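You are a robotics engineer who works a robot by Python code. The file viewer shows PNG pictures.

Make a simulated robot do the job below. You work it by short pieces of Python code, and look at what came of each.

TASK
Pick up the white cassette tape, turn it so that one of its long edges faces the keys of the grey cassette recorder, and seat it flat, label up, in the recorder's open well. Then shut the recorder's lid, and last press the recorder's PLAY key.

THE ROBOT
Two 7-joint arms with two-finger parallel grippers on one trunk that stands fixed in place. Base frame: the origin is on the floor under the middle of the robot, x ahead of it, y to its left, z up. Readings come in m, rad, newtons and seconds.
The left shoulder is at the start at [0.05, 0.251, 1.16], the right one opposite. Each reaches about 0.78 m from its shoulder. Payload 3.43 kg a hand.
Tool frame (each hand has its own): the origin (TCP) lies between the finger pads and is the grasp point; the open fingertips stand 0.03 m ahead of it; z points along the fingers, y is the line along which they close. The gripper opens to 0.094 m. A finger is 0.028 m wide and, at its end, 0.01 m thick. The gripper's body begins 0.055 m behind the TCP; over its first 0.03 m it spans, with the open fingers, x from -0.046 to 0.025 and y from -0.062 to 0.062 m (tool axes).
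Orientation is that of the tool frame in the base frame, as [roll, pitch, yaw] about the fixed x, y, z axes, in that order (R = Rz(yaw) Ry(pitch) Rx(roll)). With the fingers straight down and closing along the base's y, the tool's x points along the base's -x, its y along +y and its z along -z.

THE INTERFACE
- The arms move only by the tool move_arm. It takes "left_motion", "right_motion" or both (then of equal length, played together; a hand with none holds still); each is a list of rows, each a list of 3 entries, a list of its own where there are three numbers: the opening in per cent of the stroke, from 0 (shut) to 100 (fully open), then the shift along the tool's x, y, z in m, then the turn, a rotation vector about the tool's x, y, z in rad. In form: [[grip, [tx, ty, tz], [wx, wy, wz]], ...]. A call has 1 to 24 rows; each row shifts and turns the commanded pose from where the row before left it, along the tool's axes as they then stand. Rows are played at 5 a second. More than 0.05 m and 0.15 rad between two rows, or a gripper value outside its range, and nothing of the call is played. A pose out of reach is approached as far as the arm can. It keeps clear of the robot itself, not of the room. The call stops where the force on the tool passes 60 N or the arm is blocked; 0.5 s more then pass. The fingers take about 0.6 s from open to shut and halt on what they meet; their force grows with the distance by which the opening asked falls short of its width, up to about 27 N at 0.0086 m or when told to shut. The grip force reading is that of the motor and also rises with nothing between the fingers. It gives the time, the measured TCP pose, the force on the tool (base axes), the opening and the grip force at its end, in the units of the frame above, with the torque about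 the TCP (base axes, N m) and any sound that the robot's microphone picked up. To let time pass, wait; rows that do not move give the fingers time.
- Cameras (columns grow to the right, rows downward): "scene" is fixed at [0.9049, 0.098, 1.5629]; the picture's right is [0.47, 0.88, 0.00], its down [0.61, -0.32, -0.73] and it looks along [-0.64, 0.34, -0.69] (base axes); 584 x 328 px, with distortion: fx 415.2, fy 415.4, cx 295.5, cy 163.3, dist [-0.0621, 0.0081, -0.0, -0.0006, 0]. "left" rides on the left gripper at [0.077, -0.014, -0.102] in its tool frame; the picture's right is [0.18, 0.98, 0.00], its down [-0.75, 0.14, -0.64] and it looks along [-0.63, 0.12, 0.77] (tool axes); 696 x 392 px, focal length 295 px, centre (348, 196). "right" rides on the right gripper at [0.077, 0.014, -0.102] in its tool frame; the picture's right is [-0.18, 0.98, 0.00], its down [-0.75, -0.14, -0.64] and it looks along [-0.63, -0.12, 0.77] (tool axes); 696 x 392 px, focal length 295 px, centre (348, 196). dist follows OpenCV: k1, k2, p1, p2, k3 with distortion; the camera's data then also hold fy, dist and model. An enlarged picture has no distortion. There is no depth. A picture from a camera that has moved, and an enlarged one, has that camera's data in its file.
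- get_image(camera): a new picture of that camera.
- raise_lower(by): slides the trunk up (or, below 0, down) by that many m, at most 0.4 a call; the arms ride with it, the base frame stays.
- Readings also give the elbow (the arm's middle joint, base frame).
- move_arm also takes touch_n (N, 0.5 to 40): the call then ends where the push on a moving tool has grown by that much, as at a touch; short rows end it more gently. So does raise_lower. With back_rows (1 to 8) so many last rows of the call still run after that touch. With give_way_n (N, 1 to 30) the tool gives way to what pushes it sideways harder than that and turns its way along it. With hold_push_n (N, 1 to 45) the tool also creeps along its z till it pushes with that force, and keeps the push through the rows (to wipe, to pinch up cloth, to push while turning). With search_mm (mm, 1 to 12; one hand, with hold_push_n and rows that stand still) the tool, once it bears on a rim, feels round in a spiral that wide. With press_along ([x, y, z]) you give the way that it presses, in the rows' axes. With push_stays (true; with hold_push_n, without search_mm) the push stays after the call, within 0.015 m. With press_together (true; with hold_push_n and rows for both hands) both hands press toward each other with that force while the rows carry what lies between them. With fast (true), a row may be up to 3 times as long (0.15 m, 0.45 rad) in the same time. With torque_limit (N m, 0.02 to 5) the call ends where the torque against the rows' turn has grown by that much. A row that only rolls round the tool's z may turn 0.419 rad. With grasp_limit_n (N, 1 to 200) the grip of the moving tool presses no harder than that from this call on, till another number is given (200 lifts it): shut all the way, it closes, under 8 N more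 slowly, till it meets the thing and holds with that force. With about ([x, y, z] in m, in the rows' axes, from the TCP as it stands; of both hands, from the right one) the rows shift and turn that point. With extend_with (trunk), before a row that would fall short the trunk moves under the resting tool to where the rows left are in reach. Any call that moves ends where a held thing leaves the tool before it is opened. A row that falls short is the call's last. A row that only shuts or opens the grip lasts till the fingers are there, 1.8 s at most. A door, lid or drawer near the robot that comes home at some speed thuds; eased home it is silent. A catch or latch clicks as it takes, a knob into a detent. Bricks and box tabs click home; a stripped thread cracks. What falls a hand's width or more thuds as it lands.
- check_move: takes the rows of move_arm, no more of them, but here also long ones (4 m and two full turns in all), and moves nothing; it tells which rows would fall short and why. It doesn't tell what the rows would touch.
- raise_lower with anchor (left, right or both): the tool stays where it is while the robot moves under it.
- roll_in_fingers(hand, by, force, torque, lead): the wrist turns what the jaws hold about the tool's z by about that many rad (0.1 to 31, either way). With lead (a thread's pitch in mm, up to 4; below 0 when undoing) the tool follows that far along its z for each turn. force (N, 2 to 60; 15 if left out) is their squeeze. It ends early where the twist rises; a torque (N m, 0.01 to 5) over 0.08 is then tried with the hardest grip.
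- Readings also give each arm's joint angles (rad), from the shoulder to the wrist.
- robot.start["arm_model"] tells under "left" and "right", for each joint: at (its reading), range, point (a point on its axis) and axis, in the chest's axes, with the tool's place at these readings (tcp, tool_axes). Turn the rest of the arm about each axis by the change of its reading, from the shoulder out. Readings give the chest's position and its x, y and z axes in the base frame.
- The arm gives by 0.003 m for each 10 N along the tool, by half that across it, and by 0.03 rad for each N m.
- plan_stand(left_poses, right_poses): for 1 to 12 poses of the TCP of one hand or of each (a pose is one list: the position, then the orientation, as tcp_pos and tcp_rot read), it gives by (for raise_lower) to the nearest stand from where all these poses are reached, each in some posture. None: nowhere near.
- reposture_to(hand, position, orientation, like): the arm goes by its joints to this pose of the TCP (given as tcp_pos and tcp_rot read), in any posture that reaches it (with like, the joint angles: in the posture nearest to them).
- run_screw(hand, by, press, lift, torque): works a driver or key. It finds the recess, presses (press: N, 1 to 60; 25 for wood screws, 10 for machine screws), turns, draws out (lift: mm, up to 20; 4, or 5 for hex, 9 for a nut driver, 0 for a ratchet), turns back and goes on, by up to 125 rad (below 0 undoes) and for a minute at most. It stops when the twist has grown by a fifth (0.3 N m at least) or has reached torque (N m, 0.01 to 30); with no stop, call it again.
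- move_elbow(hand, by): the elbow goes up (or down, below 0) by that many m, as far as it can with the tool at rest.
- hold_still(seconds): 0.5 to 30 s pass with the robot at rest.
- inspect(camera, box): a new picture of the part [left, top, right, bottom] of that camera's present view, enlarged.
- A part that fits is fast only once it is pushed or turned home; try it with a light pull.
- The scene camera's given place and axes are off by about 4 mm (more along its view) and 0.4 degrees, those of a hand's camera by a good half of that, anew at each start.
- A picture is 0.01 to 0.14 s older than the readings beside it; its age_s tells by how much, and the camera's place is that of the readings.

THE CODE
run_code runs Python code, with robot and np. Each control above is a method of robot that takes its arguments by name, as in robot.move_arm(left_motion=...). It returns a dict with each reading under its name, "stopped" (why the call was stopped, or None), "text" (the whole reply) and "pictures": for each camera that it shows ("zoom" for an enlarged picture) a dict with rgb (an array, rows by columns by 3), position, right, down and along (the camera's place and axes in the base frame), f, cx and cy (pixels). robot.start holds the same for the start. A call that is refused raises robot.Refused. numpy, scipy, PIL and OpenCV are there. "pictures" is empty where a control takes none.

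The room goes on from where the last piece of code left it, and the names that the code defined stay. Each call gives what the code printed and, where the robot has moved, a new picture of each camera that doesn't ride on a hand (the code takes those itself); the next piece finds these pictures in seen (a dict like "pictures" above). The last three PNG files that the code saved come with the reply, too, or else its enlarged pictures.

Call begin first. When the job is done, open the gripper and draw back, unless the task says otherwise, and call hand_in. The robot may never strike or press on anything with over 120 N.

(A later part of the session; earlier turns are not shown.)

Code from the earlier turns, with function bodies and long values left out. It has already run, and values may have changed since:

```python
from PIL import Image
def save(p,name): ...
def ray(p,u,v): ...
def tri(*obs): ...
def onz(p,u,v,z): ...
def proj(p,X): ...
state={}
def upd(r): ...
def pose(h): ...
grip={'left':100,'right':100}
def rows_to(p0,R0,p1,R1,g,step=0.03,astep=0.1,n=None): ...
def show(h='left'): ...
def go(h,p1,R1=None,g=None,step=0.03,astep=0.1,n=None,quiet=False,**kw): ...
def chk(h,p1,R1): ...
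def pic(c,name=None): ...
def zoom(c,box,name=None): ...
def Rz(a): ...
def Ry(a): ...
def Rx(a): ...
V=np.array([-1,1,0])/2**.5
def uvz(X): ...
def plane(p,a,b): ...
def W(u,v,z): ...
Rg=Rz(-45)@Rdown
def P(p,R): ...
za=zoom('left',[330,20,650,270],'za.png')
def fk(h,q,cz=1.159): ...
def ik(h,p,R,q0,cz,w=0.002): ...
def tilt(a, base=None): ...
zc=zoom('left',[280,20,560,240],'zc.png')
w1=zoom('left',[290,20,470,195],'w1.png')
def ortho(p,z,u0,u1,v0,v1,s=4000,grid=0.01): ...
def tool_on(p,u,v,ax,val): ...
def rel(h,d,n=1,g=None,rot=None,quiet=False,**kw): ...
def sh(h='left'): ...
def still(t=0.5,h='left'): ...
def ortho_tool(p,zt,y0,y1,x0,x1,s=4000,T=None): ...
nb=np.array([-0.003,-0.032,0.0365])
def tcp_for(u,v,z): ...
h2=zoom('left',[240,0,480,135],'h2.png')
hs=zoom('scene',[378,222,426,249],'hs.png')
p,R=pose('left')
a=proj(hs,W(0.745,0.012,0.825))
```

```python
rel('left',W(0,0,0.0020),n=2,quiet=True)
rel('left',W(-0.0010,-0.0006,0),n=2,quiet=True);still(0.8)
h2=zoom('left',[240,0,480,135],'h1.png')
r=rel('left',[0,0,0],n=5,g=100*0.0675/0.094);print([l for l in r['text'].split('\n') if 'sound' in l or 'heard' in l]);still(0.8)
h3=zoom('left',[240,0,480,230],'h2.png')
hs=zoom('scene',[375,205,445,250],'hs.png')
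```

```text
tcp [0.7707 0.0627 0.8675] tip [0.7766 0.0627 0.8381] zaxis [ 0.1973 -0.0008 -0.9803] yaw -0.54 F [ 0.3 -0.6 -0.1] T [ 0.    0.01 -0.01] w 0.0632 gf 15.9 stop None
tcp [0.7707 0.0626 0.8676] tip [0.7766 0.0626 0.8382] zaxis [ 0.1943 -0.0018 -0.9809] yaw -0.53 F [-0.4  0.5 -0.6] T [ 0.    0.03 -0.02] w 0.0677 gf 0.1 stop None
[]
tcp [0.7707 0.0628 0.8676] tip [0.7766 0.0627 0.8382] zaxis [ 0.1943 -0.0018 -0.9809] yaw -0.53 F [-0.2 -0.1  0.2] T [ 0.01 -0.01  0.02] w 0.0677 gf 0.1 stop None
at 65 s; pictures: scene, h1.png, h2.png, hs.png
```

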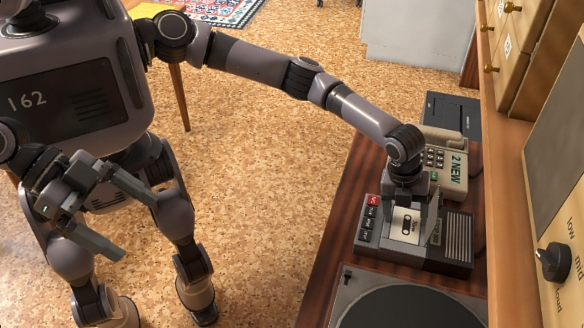

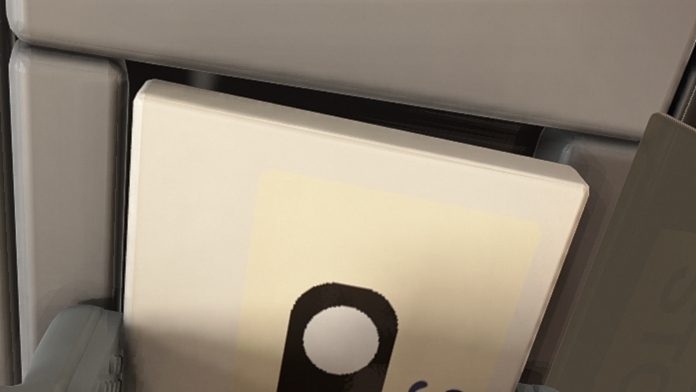

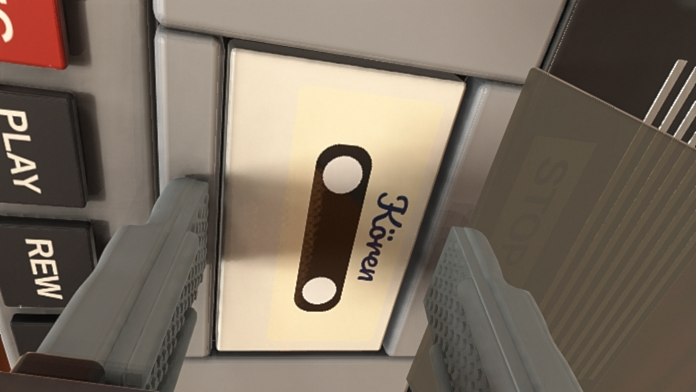

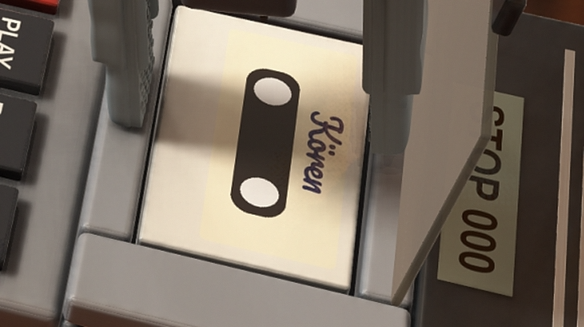

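```python
p,R=pose('left')
rel('left',-0.015*R[:,2],n=4,quiet=True)
rel('left',[0,0,0],n=6,g=0,quiet=True);still()
k0=zoom('scene',[375,200,445,250],'k0.png')
rel('left',W(0.004,0,-0.016),n=6,touch_n=3)
r=rel('left',W(0,0,-0.016),n=20,touch_n=3);still(0.8)
for i in range(4):
    rel('left',[0,0,-0.0008],quiet=True);still(0.8)
    if state['left_ft_force'][2]>5:break
h3=zoom('left',[240,0,480,230],'h2.png')
rel('left',W(-0.012,0,0.06),n=6);still()
hs=zoom('scene',[375,200,445,250],'hs.png')
```

```text
tcp [0.7676 0.0628 0.8813] tip [0.7735 0.0627 0.8519] zaxis [ 0.1943 -0.0028 -0.9809] yaw -0.52 F [-0.6  0.1 -0.7] T [-0.02  0.02  0.03] w 0.0 gf 0.1 stop None
tcp [0.7711 0.0626 0.8679] tip [0.7769 0.0625 0.8385] zaxis [ 0.1943 -0.0028 -0.9809] yaw -0.52 F [-0.   0.3 -0.4] T [-0.03 -0.03  0.01] w 0.0 gf 0.1 stop None
tcp [0.7704 0.0633 0.8584] tip [0.7762 0.0632 0.829 ] zaxis [ 0.1943 -0.0018 -0.9809] yaw -0.53 F [-0.5  0.6 -0.3] T [ 0.01  0.02 -0.02] w 0.0 gf 0.1 stop stopped in row 14 (left hand): the force on the tool changed by as much as was asked; the commanded pose now lies on the row's line, as far along as the tool got
tcp [0.7704 0.0633 0.8584] tip [0.7762 0.0632 0.829 ] zaxis [ 0.1943 -0.0028 -0.9809] yaw -0.52 F [0.7 0.1 0.7] T [-0.01 -0.01  0.02] w 0.0 gf 0.0 stop None
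tcp [0.769  0.064  0.8586] tip [0.7748 0.0639 0.8292] zaxis [ 0.1943 -0.0028 -0.9809] yaw -0.52 F [ 0.4 -1.5  2.7] T [-0.03 -0.03  0.01] w 0.0 gf 0.0 stop None
tcp [0.7689 0.0639 0.8586] tip [0.7747 0.0638 0.8292] zaxis [ 0.1943 -0.0028 -0.9809] yaw -0.52 F [-0.1 -0.9  4.3] T [-0.01 -0.   -0.01] w 0.0 gf 0.0 stop None
tcp [0.769  0.064  0.8586] tip [0.7748 0.0639 0.8292] zaxis [ 0.1943 -0.0018 -0.9809] yaw -0.53 F [-1.1  0.4  6.4] T [ 0.03  0.07 -0.04] w 0.0 gf 0.2 stop None
tcp [0.7594 0.0623 0.9169] tip [0.7652 0.0622 0.8875] zaxis [ 0.1943 -0.0028 -0.9809] yaw -0.52 F [0.7 0.  0.7] T [ 0.01 -0.05  0.02] w 0.0 gf 0.2 stop None
tcp [0.7593 0.0622 0.9165] tip [0.7651 0.0621 0.8871] zaxis [ 0.1943 -0.0028 -0.9809] yaw -0.52 F [ 0.2 -0.5  0.2] T [ 0.01 -0.03  0.  ] w 0.0 gf 0.1 stop None
at 82 s; pictures: scene, k0.png, h2.png, hs.png
```

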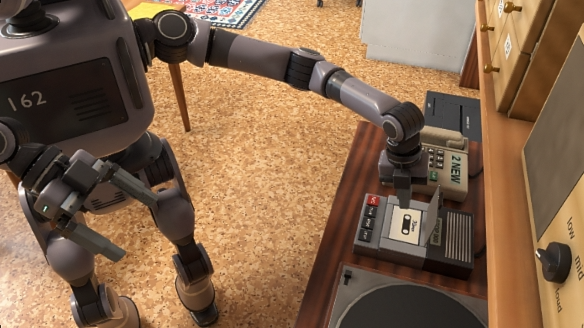

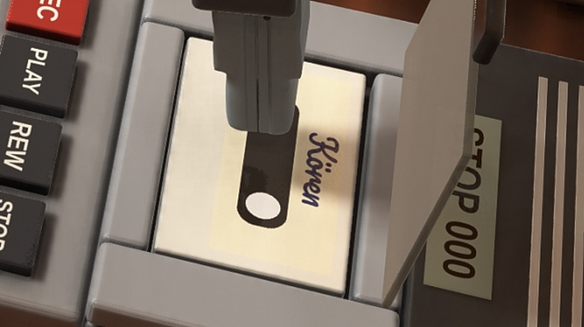

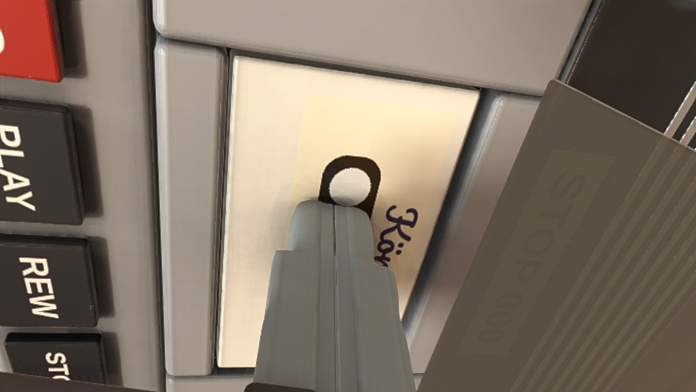

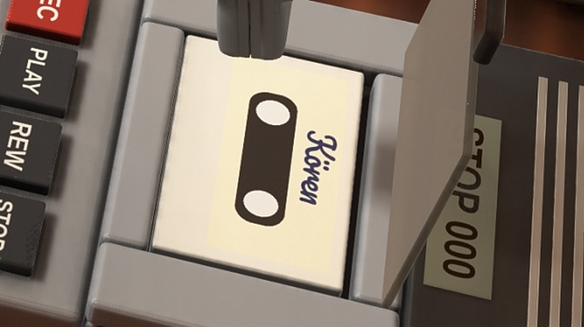

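```python
go('left',W(0.755,0.085,0.975),tilt(20),step=0.015,astep=0.05,quiet=True);still()
L1=pic('left','l.png')
L1z=zoom('left',[330,0,600,220],'lz.png')
Ls=zoom('scene',[410,175,470,255],'ls.png')
def onv(p,a,b,v):
    o,d=ray(p,a,b);return uvz(o+d*(v-o@V)/(d@V))
print(onv(w1,663,168,0.121),onv(w1,491,63,0.121),onv(za,541,222,0.120),onv(za,435,143,0.120))
print(onv(zc,527,132,0.121),onv(zc,391,50,0.121),onv(zc,381,390,0.006),onv(zc,308,273,0.006))
```

```text
tcp [0.7526 0.0861 0.974 ] tip [0.7628 0.0859 0.9458] zaxis [ 0.3397 -0.006  -0.9405] yaw 0.06 F [ 0.8  0.1 -0.3] T [-0.03  0.01  0.01] w 0.0 gf 0.0 stop None
[0.8278 0.121  0.9187] [0.8201 0.121  0.8348] [0.8311 0.12   0.9144] [0.8209 0.12   0.8377]
[0.8288 0.121  0.9171] [0.8205 0.121  0.8343] [0.8276 0.006  0.9183] [0.8196 0.006  0.8335]
at 84 s; pictures: scene, l.png, lz.png, ls.png
```

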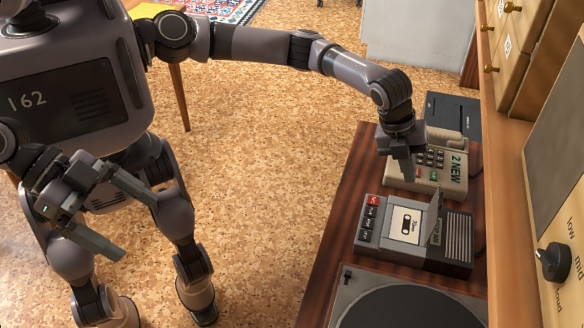

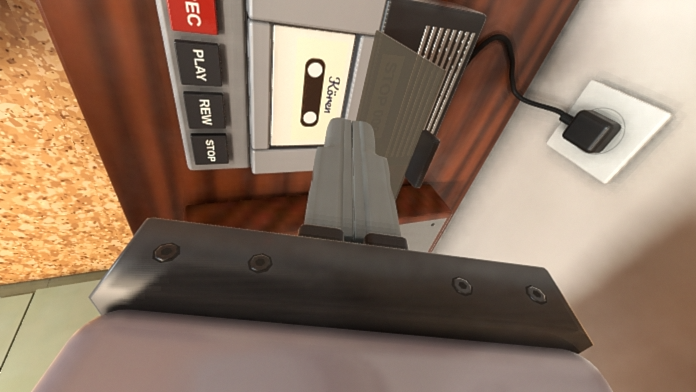

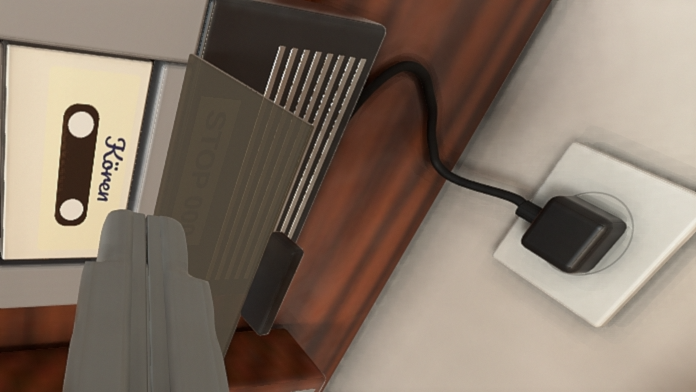

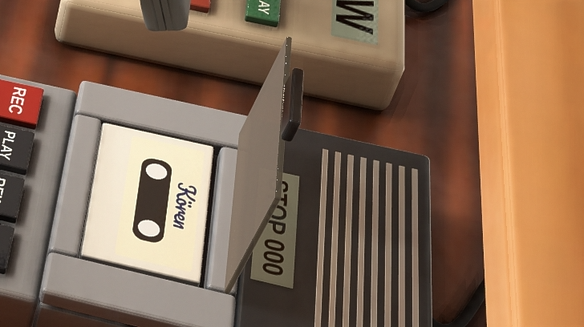

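```python
for v in(0.0785,0.0835):
    print(v,[onv(L1z,*a,v) for a in[(276,232),(284,233),(303,251)]],[onv(L1z,*a,0.127-v) for a in[(240,318),(258,333),(268,335)]])
print(onv(L1z,313,125,0.121),onv(L1z,191,54,0.121))
R30=tilt(30)
def tip_to(u,z,R,v=0.0635):return W(u,v,z)-0.03*R[:,2]
q,e=ik('left',tip_to(0.872,0.955,R30),R30,np.array(state['left_joint angles']),1.159);print(q,e,[uvz(x) for x in fk('left',q)[2][3:6]])
chk('left',tip_to(0.872,0.955,R30),R30)
go('left',tip_to(0.80,0.955,R30),R30,step=0.015,astep=0.05,quiet=True)
go('left',tip_to(0.872,0.955,R30),R30,step=0.008,touch_n=4,quiet=True);still()
L2=pic('left','l.png')
```

```text
0.0785 [array([0.8364, 0.0785, 0.9117]), array([0.8398, 0.0785, 0.9126]), array([0.84  , 0.0785, 0.926 ])] [array([0.8223, 0.0485, 0.9269]), array([0.8252, 0.0485, 0.9368]), array([0.8289, 0.0485, 0.9384])]
0.0835 [array([0.8289, 0.0835, 0.9205]), array([0.832 , 0.0835, 0.9213]), array([0.8322, 0.0835, 0.934 ])] [array([0.8273, 0.0435, 0.921 ]), array([0.8303, 0.0435, 0.9313]), array([0.8341, 0.0435, 0.933 ])]
[0.8306 0.121  0.9163] [0.8221 0.121  0.8336]
[ 1.1852  0.953  -0.7591  0.802   0.8138 -1.2904 -1.0612] 5.5612681726901095e-05 [array([0.503 , 0.1839, 1.1033]), array([0.5926, 0.1553, 1.1104]), array([0.762 , 0.0635, 1.1455])]
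every row is in reach
tcp [0.856  0.0631 0.9797] tip [0.871  0.0632 0.9538] zaxis [ 0.5026  0.0021 -0.8645] yaw -0.02 F [ 0.6 -1.   0.4] T [ 0.01 -0.03 -0.01] w 0.0 gf 0.1 stop None
at 89 s; pictures: scene, l.png
```

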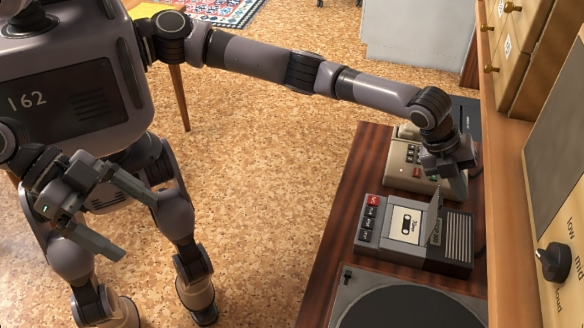

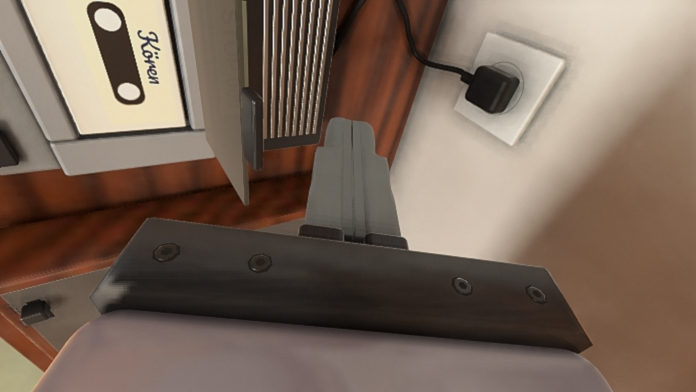

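```python
Hh=np.array([0.821,0.834])
def Cof(phi,r,t=0.003):
    a=np.radians(phi);return Hh+r*np.array([-np.cos(a),np.sin(a)])+t*np.array([np.sin(a),np.cos(a)])
def tcpC(C):return W(C[0],0.0635,C[1])+0.010*R30[:,1]-0.03*R30[:,2]
def path(pts,**kw):
    p,R=pose('left');rows=[]
    for q in pts:
        rows.append([float(grip['left']),[float(x) for x in R.T@(q-p)],[0.,0.,0.]]);p=q
    r=upd(robot.move_arm(left_motion=rows,**kw));sh()
    print([l for l in r['text'].split('\n') if not any(l.startswith(s) for s in('left','right','chest','trunk','clock'))])
    return r
go('left',tcpC([0.860,0.916]),R30,step=0.008,touch_n=4,quiet=True);still()
path([tcpC(Cof(a,0.083)) for a in np.arange(113,71,-2.)],touch_n=5)
still()
L2=pic('left','l.png')
Ls=zoom('scene',[370,165,480,265],'ls.png')
```

```text
tcp [0.8549 0.0651 0.9477] tip [0.87   0.0651 0.9218] zaxis [ 0.5026  0.0021 -0.8645] yaw -0.02 F [ 0.3 -0.1  0.1] T [-0.04  0.02  0.04] w 0.0 gf 0.1 stop None
tcp [0.7934 0.0607 0.9456] tip [0.8085 0.0607 0.9197] zaxis [ 0.5026  0.0021 -0.8645] yaw -0.02 F [ 1.   1.  -0.1] T [0.01 0.01 0.  ] w 0.0 gf 0.1 stop None
[]
tcp [0.7935 0.0607 0.9455] tip [0.8086 0.0607 0.9195] zaxis [ 0.5017  0.0021 -0.865 ] yaw -0.02 F [-0.4  0.9 -0.9] T [ 0.01 -0.02 -0.02] w 0.0 gf 0.0 stop None
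at 96 s; pictures: scene, l.png, ls.png
```

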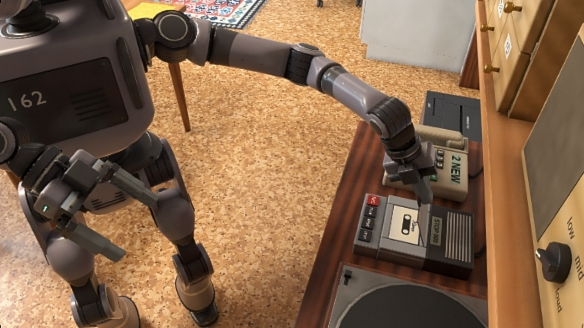

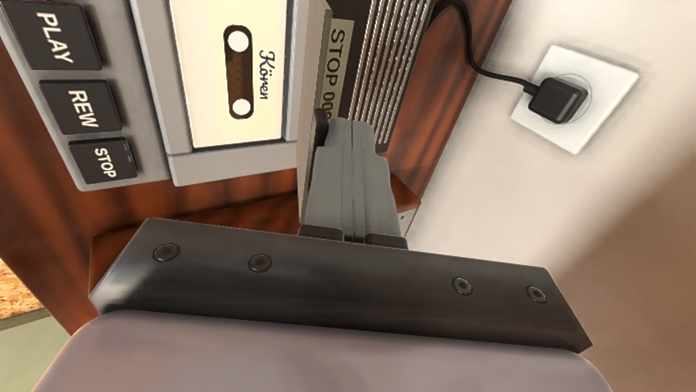

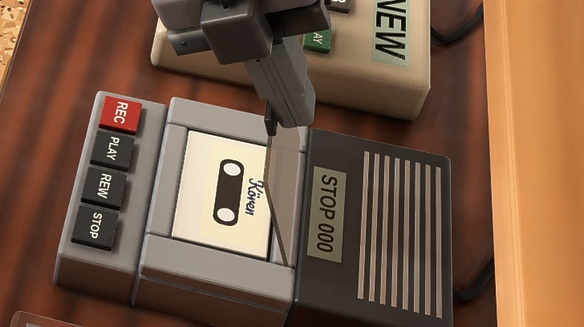

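```python
path([tcpC(Cof(a,0.083-0.005*(70-a)/60)) for a in np.linspace(70,10,24)],touch_n=5)
still()
L2=pic('left','l.png')
Ls=zoom('scene',[350,175,460,265],'ls.png')
```

```text
tcp [0.7379 0.0646 0.8808] tip [0.7529 0.0646 0.8549] zaxis [ 0.5026  0.0021 -0.8645] yaw -0.02 F [-0.7 -0.3 -0.4] T [-0.01 -0.03 -0.01] w 0.0 gf 0.1 stop None
[]
tcp [0.7377 0.0646 0.8808] tip [0.7528 0.0646 0.8548] zaxis [ 0.5017  0.0021 -0.865 ] yaw -0.02 F [-1.  -0.  -0.9] T [-0.01 -0.01  0.02] w 0.0 gf 0.0 stop None
at 102 s; pictures: scene, l.png, ls.png
```

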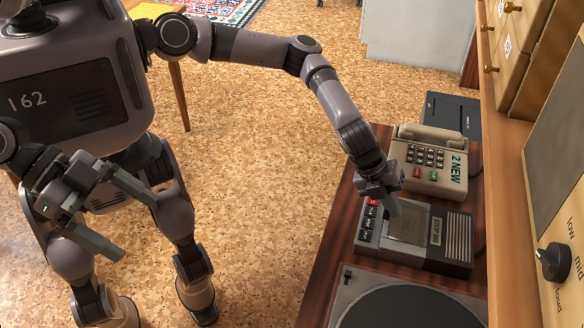

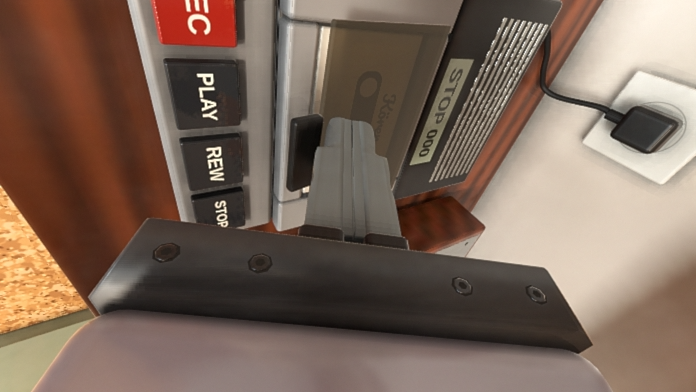

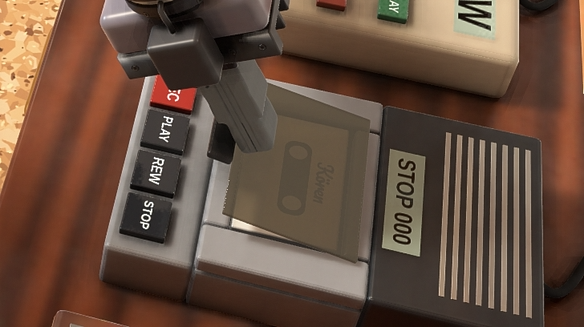

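```python
def msgs(r):print([l for l in r['text'].split('\n') if not any(l.startswith(s) for s in('left','right','chest','trunk','clock'))])
r=rel('left',W(-0.001,0,-0.022),n=24,touch_n=4);msgs(r);still(0.8)
for i in range(6):
    r=rel('left',[0,0,-0.0008],quiet=True);msgs(r);still(0.8)
    if state['left_ft_force'][2]>7:break
L2=pic('left','l.png')
Ls=zoom('scene',[350,190,450,265],'ls.png')
```

```text
tcp [0.7357 0.0636 0.8641] tip [0.7508 0.0637 0.8382] zaxis [ 0.5026  0.0021 -0.8645] yaw -0.02 F [0.4 1.1 1.1] T [ 0.04 -0.01  0.02] w 0.0 gf 0.1 stop stopped in row 23 (left hand): the force on the tool changed by as much as was asked; the commanded pose now lies on the row's line, as far along as the tool got
["stopped in row 23 (left hand): the force on the tool changed by as much as was asked; the commanded pose now lies on the row's line, as far along as the tool got"]
tcp [0.7357 0.0636 0.8641] tip [0.7508 0.0637 0.8382] zaxis [ 0.5026  0.0021 -0.8645] yaw -0.02 F [0.1 0.3 0.5] T [-0.   -0.03  0.  ] w 0.0 gf 0.1 stop None
[]
tcp [0.7355 0.0636 0.8639] tip [0.7507 0.0637 0.838 ] zaxis [ 0.506   0.0016 -0.8625] yaw -0.08 F [-0.2  0.6  3.2] T [ 0.01  0.01 -0.02] w 0.0 gf 0.1 stop None
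[]
tcp [0.7355 0.0636 0.8638] tip [0.7507 0.0637 0.8379] zaxis [ 0.506   0.0016 -0.8625] yaw -0.08 F [0.4 0.2 3.6] T [-0.02 -0.01  0.  ] w 0.0 gf 0.1 stop None
[]
tcp [0.7355 0.0636 0.8636] tip [0.7507 0.0637 0.8377] zaxis [ 0.5069  0.0016 -0.862 ] yaw -0.08 F [-0.5  1.3  5.7] T [ 0.   -0.04  0.  ] w 0.0 gf 0.1 stop None
[]
tcp [0.7361 0.066  0.8642] tip [0.7513 0.0661 0.8383] zaxis [ 0.5069  0.0016 -0.862 ] yaw -0.08 F [-0.8  0.6  5.4] T [ 0.04 -0.01  0.03] w 0.0 gf 0.0 stop None
[]
tcp [0.7361 0.066  0.8642] tip [0.7513 0.0661 0.8383] zaxis [ 0.5069  0.0016 -0.862 ] yaw -0.08 F [-0.8  0.6  6.5] T [ 0.05 -0.05  0.  ] w 0.0 gf 0.0 stop None
[]
tcp [0.7361 0.066  0.864 ] tip [0.7513 0.0661 0.8382] zaxis [ 0.5078  0.002  -0.8615] yaw -0.17 F [-0.6  0.4  8.3] T [ 0.06 -0.03 -0.02] w 0.0 gf 0.1 stop None
at 115 s; pictures: scene, l.png, ls.png
```

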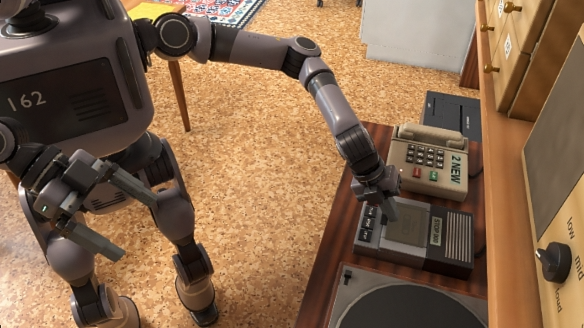

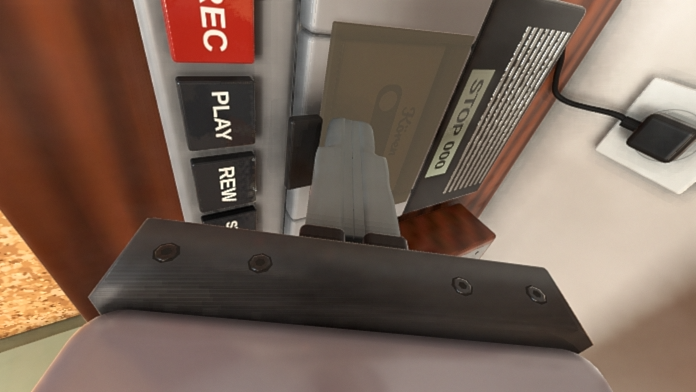

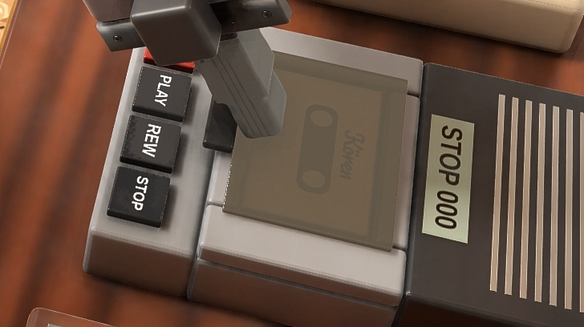

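```python
r=rel('left',W(0,0,0.035),n=8);msgs(r)
go('left',W(0.695,0.080,0.90),Rg,step=0.01,astep=0.05,quiet=True);still(1.0)
K1=pic('left')
Kz=zoom('left',[260,0,560,220],'kz.png')
Ls=zoom('scene',[350,190,450,265],'ls.png')
Image.fromarray(ortho(K1,0.825,0.66,0.84,-0.02,0.14,s=4500)).save('o1.png')
```

```text
tcp [0.7377 0.0642 0.8942] tip [0.7527 0.0643 0.8682] zaxis [ 0.5017  0.0021 -0.865 ] yaw -0.02 F [-0.1  0.6 -0.5] T [-0.01  0.01 -0.02] w 0.0 gf 0.0 stop None
[]
tcp [0.6942 0.0799 0.9   ] tip [0.6943 0.0798 0.87  ] zaxis [ 0.0006 -0.004  -1.    ] yaw -0.13 F [ 0.1 -0.1 -0.4] T [-0.02 -0.01  0.04] w 0.0 gf 0.0 stop None
at 120 s; pictures: scene, kz.png, ls.png, o1.png
```

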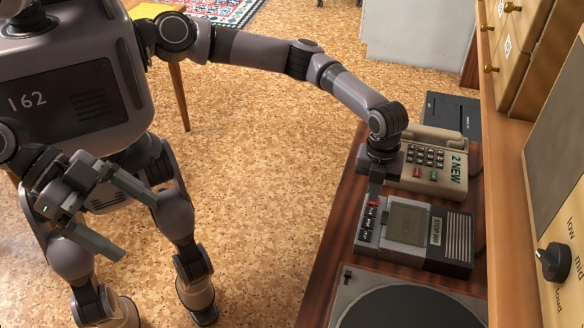

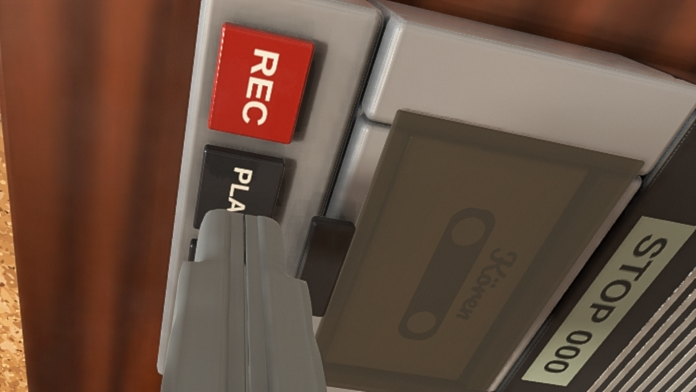

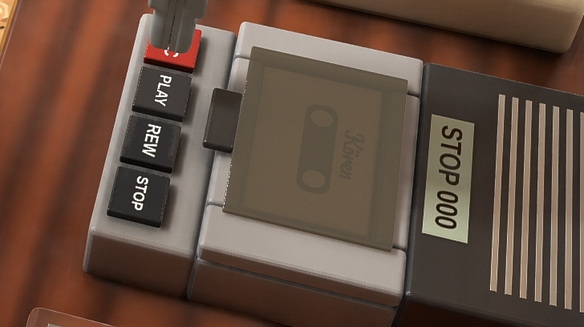

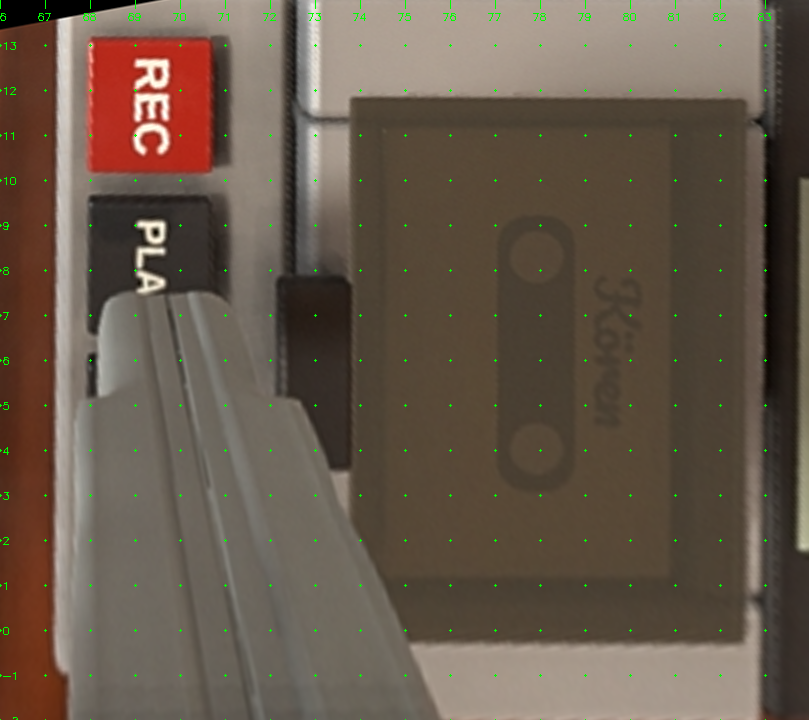

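```python
rel('left',W(0,-0.0003,-0.040),n=10,touch_n=3,quiet=True);still(0.8)
K1=pic('left')
Kz=zoom('left',[260,20,460,220],'kz.png')
Ls=zoom('scene',[345,190,405,250],'ls.png')
Image.fromarray(ortho(K1,0.823,0.66,0.74,0.02,0.14,s=5000)).save('o1.png')
```

```text
tcp [0.6953 0.0793 0.8609] tip [0.6953 0.0791 0.8309] zaxis [ 0.0006 -0.004  -1.    ] yaw -0.13 F [-0.8  0.2 -0.5] T [-0.02 -0.01  0.  ] w 0.0 gf 0.1 stop None
at 123 s; pictures: scene, kz.png, ls.png, o1.png
```

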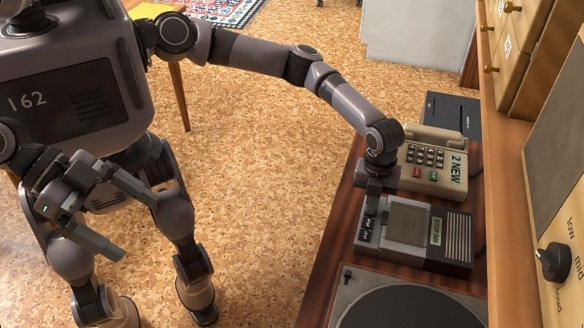

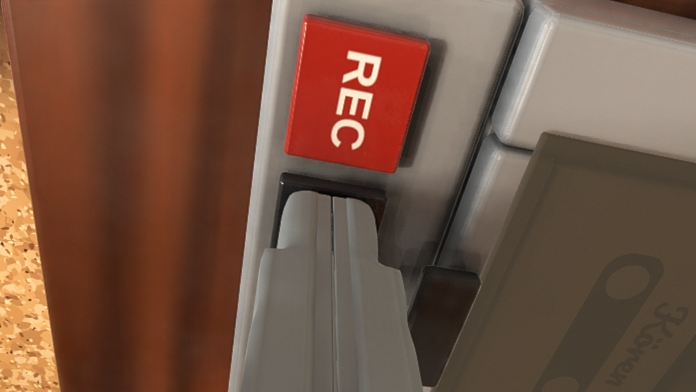

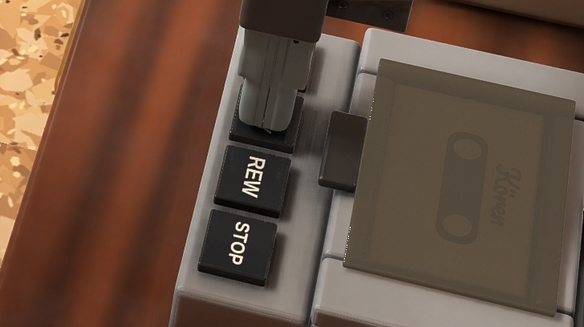

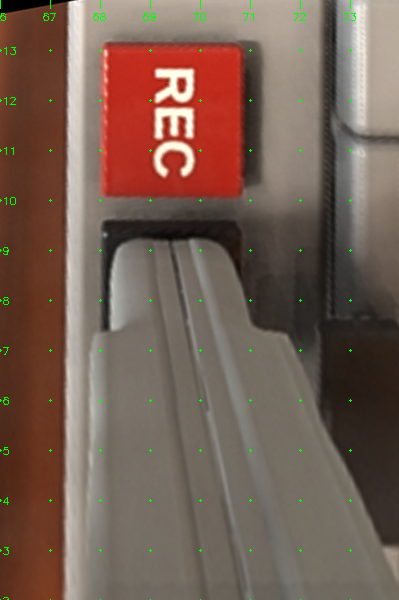

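```python
p,R=pose('left')
dn=[float(x) for x in R.T@np.array([0,0,-0.001])];up=[float(x) for x in R.T@np.array([0,0,0.008])]
rows=[[0.,dn,[0.,0.,0.]]]*19+[[0.,up,[0.,0.,0.]]]*3
r=upd(robot.move_arm(left_motion=rows,touch_n=9,back_rows=3));sh();msgs(r)
r=still(1.0);msgs(r)
Kz=zoom('left',[260,0,560,220],'kz.png')
Ls=zoom('scene',[350,190,460,265],'ls.png')
```

```text
tcp [0.6937 0.08   0.8755] tip [0.6938 0.0799 0.8455] zaxis [ 0.0006 -0.004  -1.    ] yaw -0.13 F [-0.7  0.4 -0.1] T [-0.01 -0.02  0.01] w 0.0 gf 0.1 stop None
['a touch in row 14; it went on from row 20', 'heard: click']
tcp [0.6939 0.0798 0.8752] tip [0.6939 0.0797 0.8452] zaxis [ 0.0006 -0.004  -1.    ] yaw -0.13 F [ 0.5 -0.5  0. ] T [-0.01  0.01  0.01] w 0.0 gf 0.0 stop None
[]
at 129 s; pictures: scene, kz.png, ls.png
```

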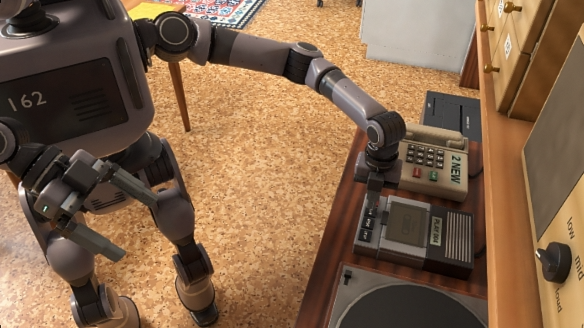

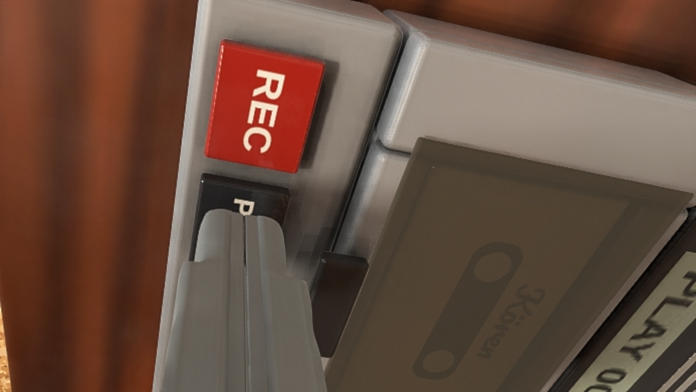

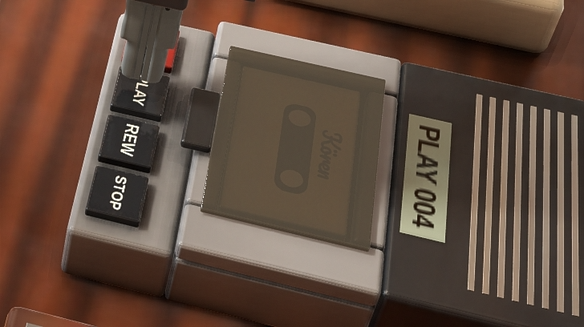

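```python
rel('left',W(-0.01,0,0.08),n=5,quiet=True)
go('left',W(0.57,0.10,1.06),Rg,g=100,step=0.02,quiet=True)
r=still(2.0);msgs(r)
Ls=zoom('scene',[320,110,490,285],'ls.png')
Ls2=zoom('scene',[350,190,460,265],'ls2.png')
```

```text
tcp [0.5693 0.0986 1.0592] tip [0.5692 0.0987 1.0292] zaxis [-0.0026  0.001  -1.    ] yaw -0.13 F [-0.6 -0.4  0.2] T [-0.01  0.04  0.03] w 0.0937 gf 0.0 stop None
[]
at 134 s; pictures: scene, ls.png, ls2.png
```

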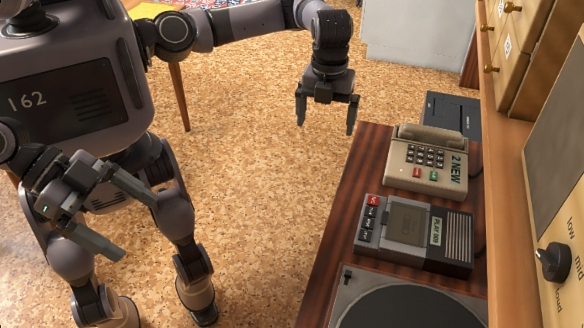

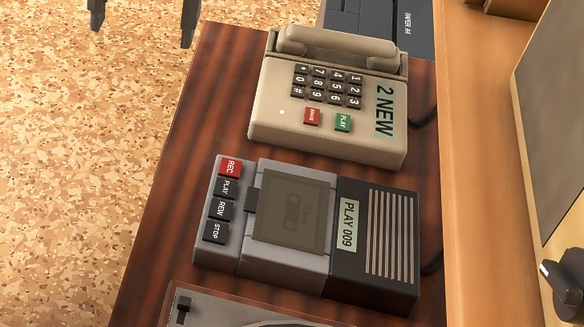

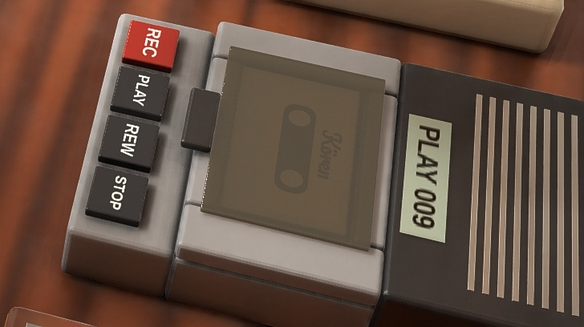

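Request:
hand_in()

```text
Handed in.
```

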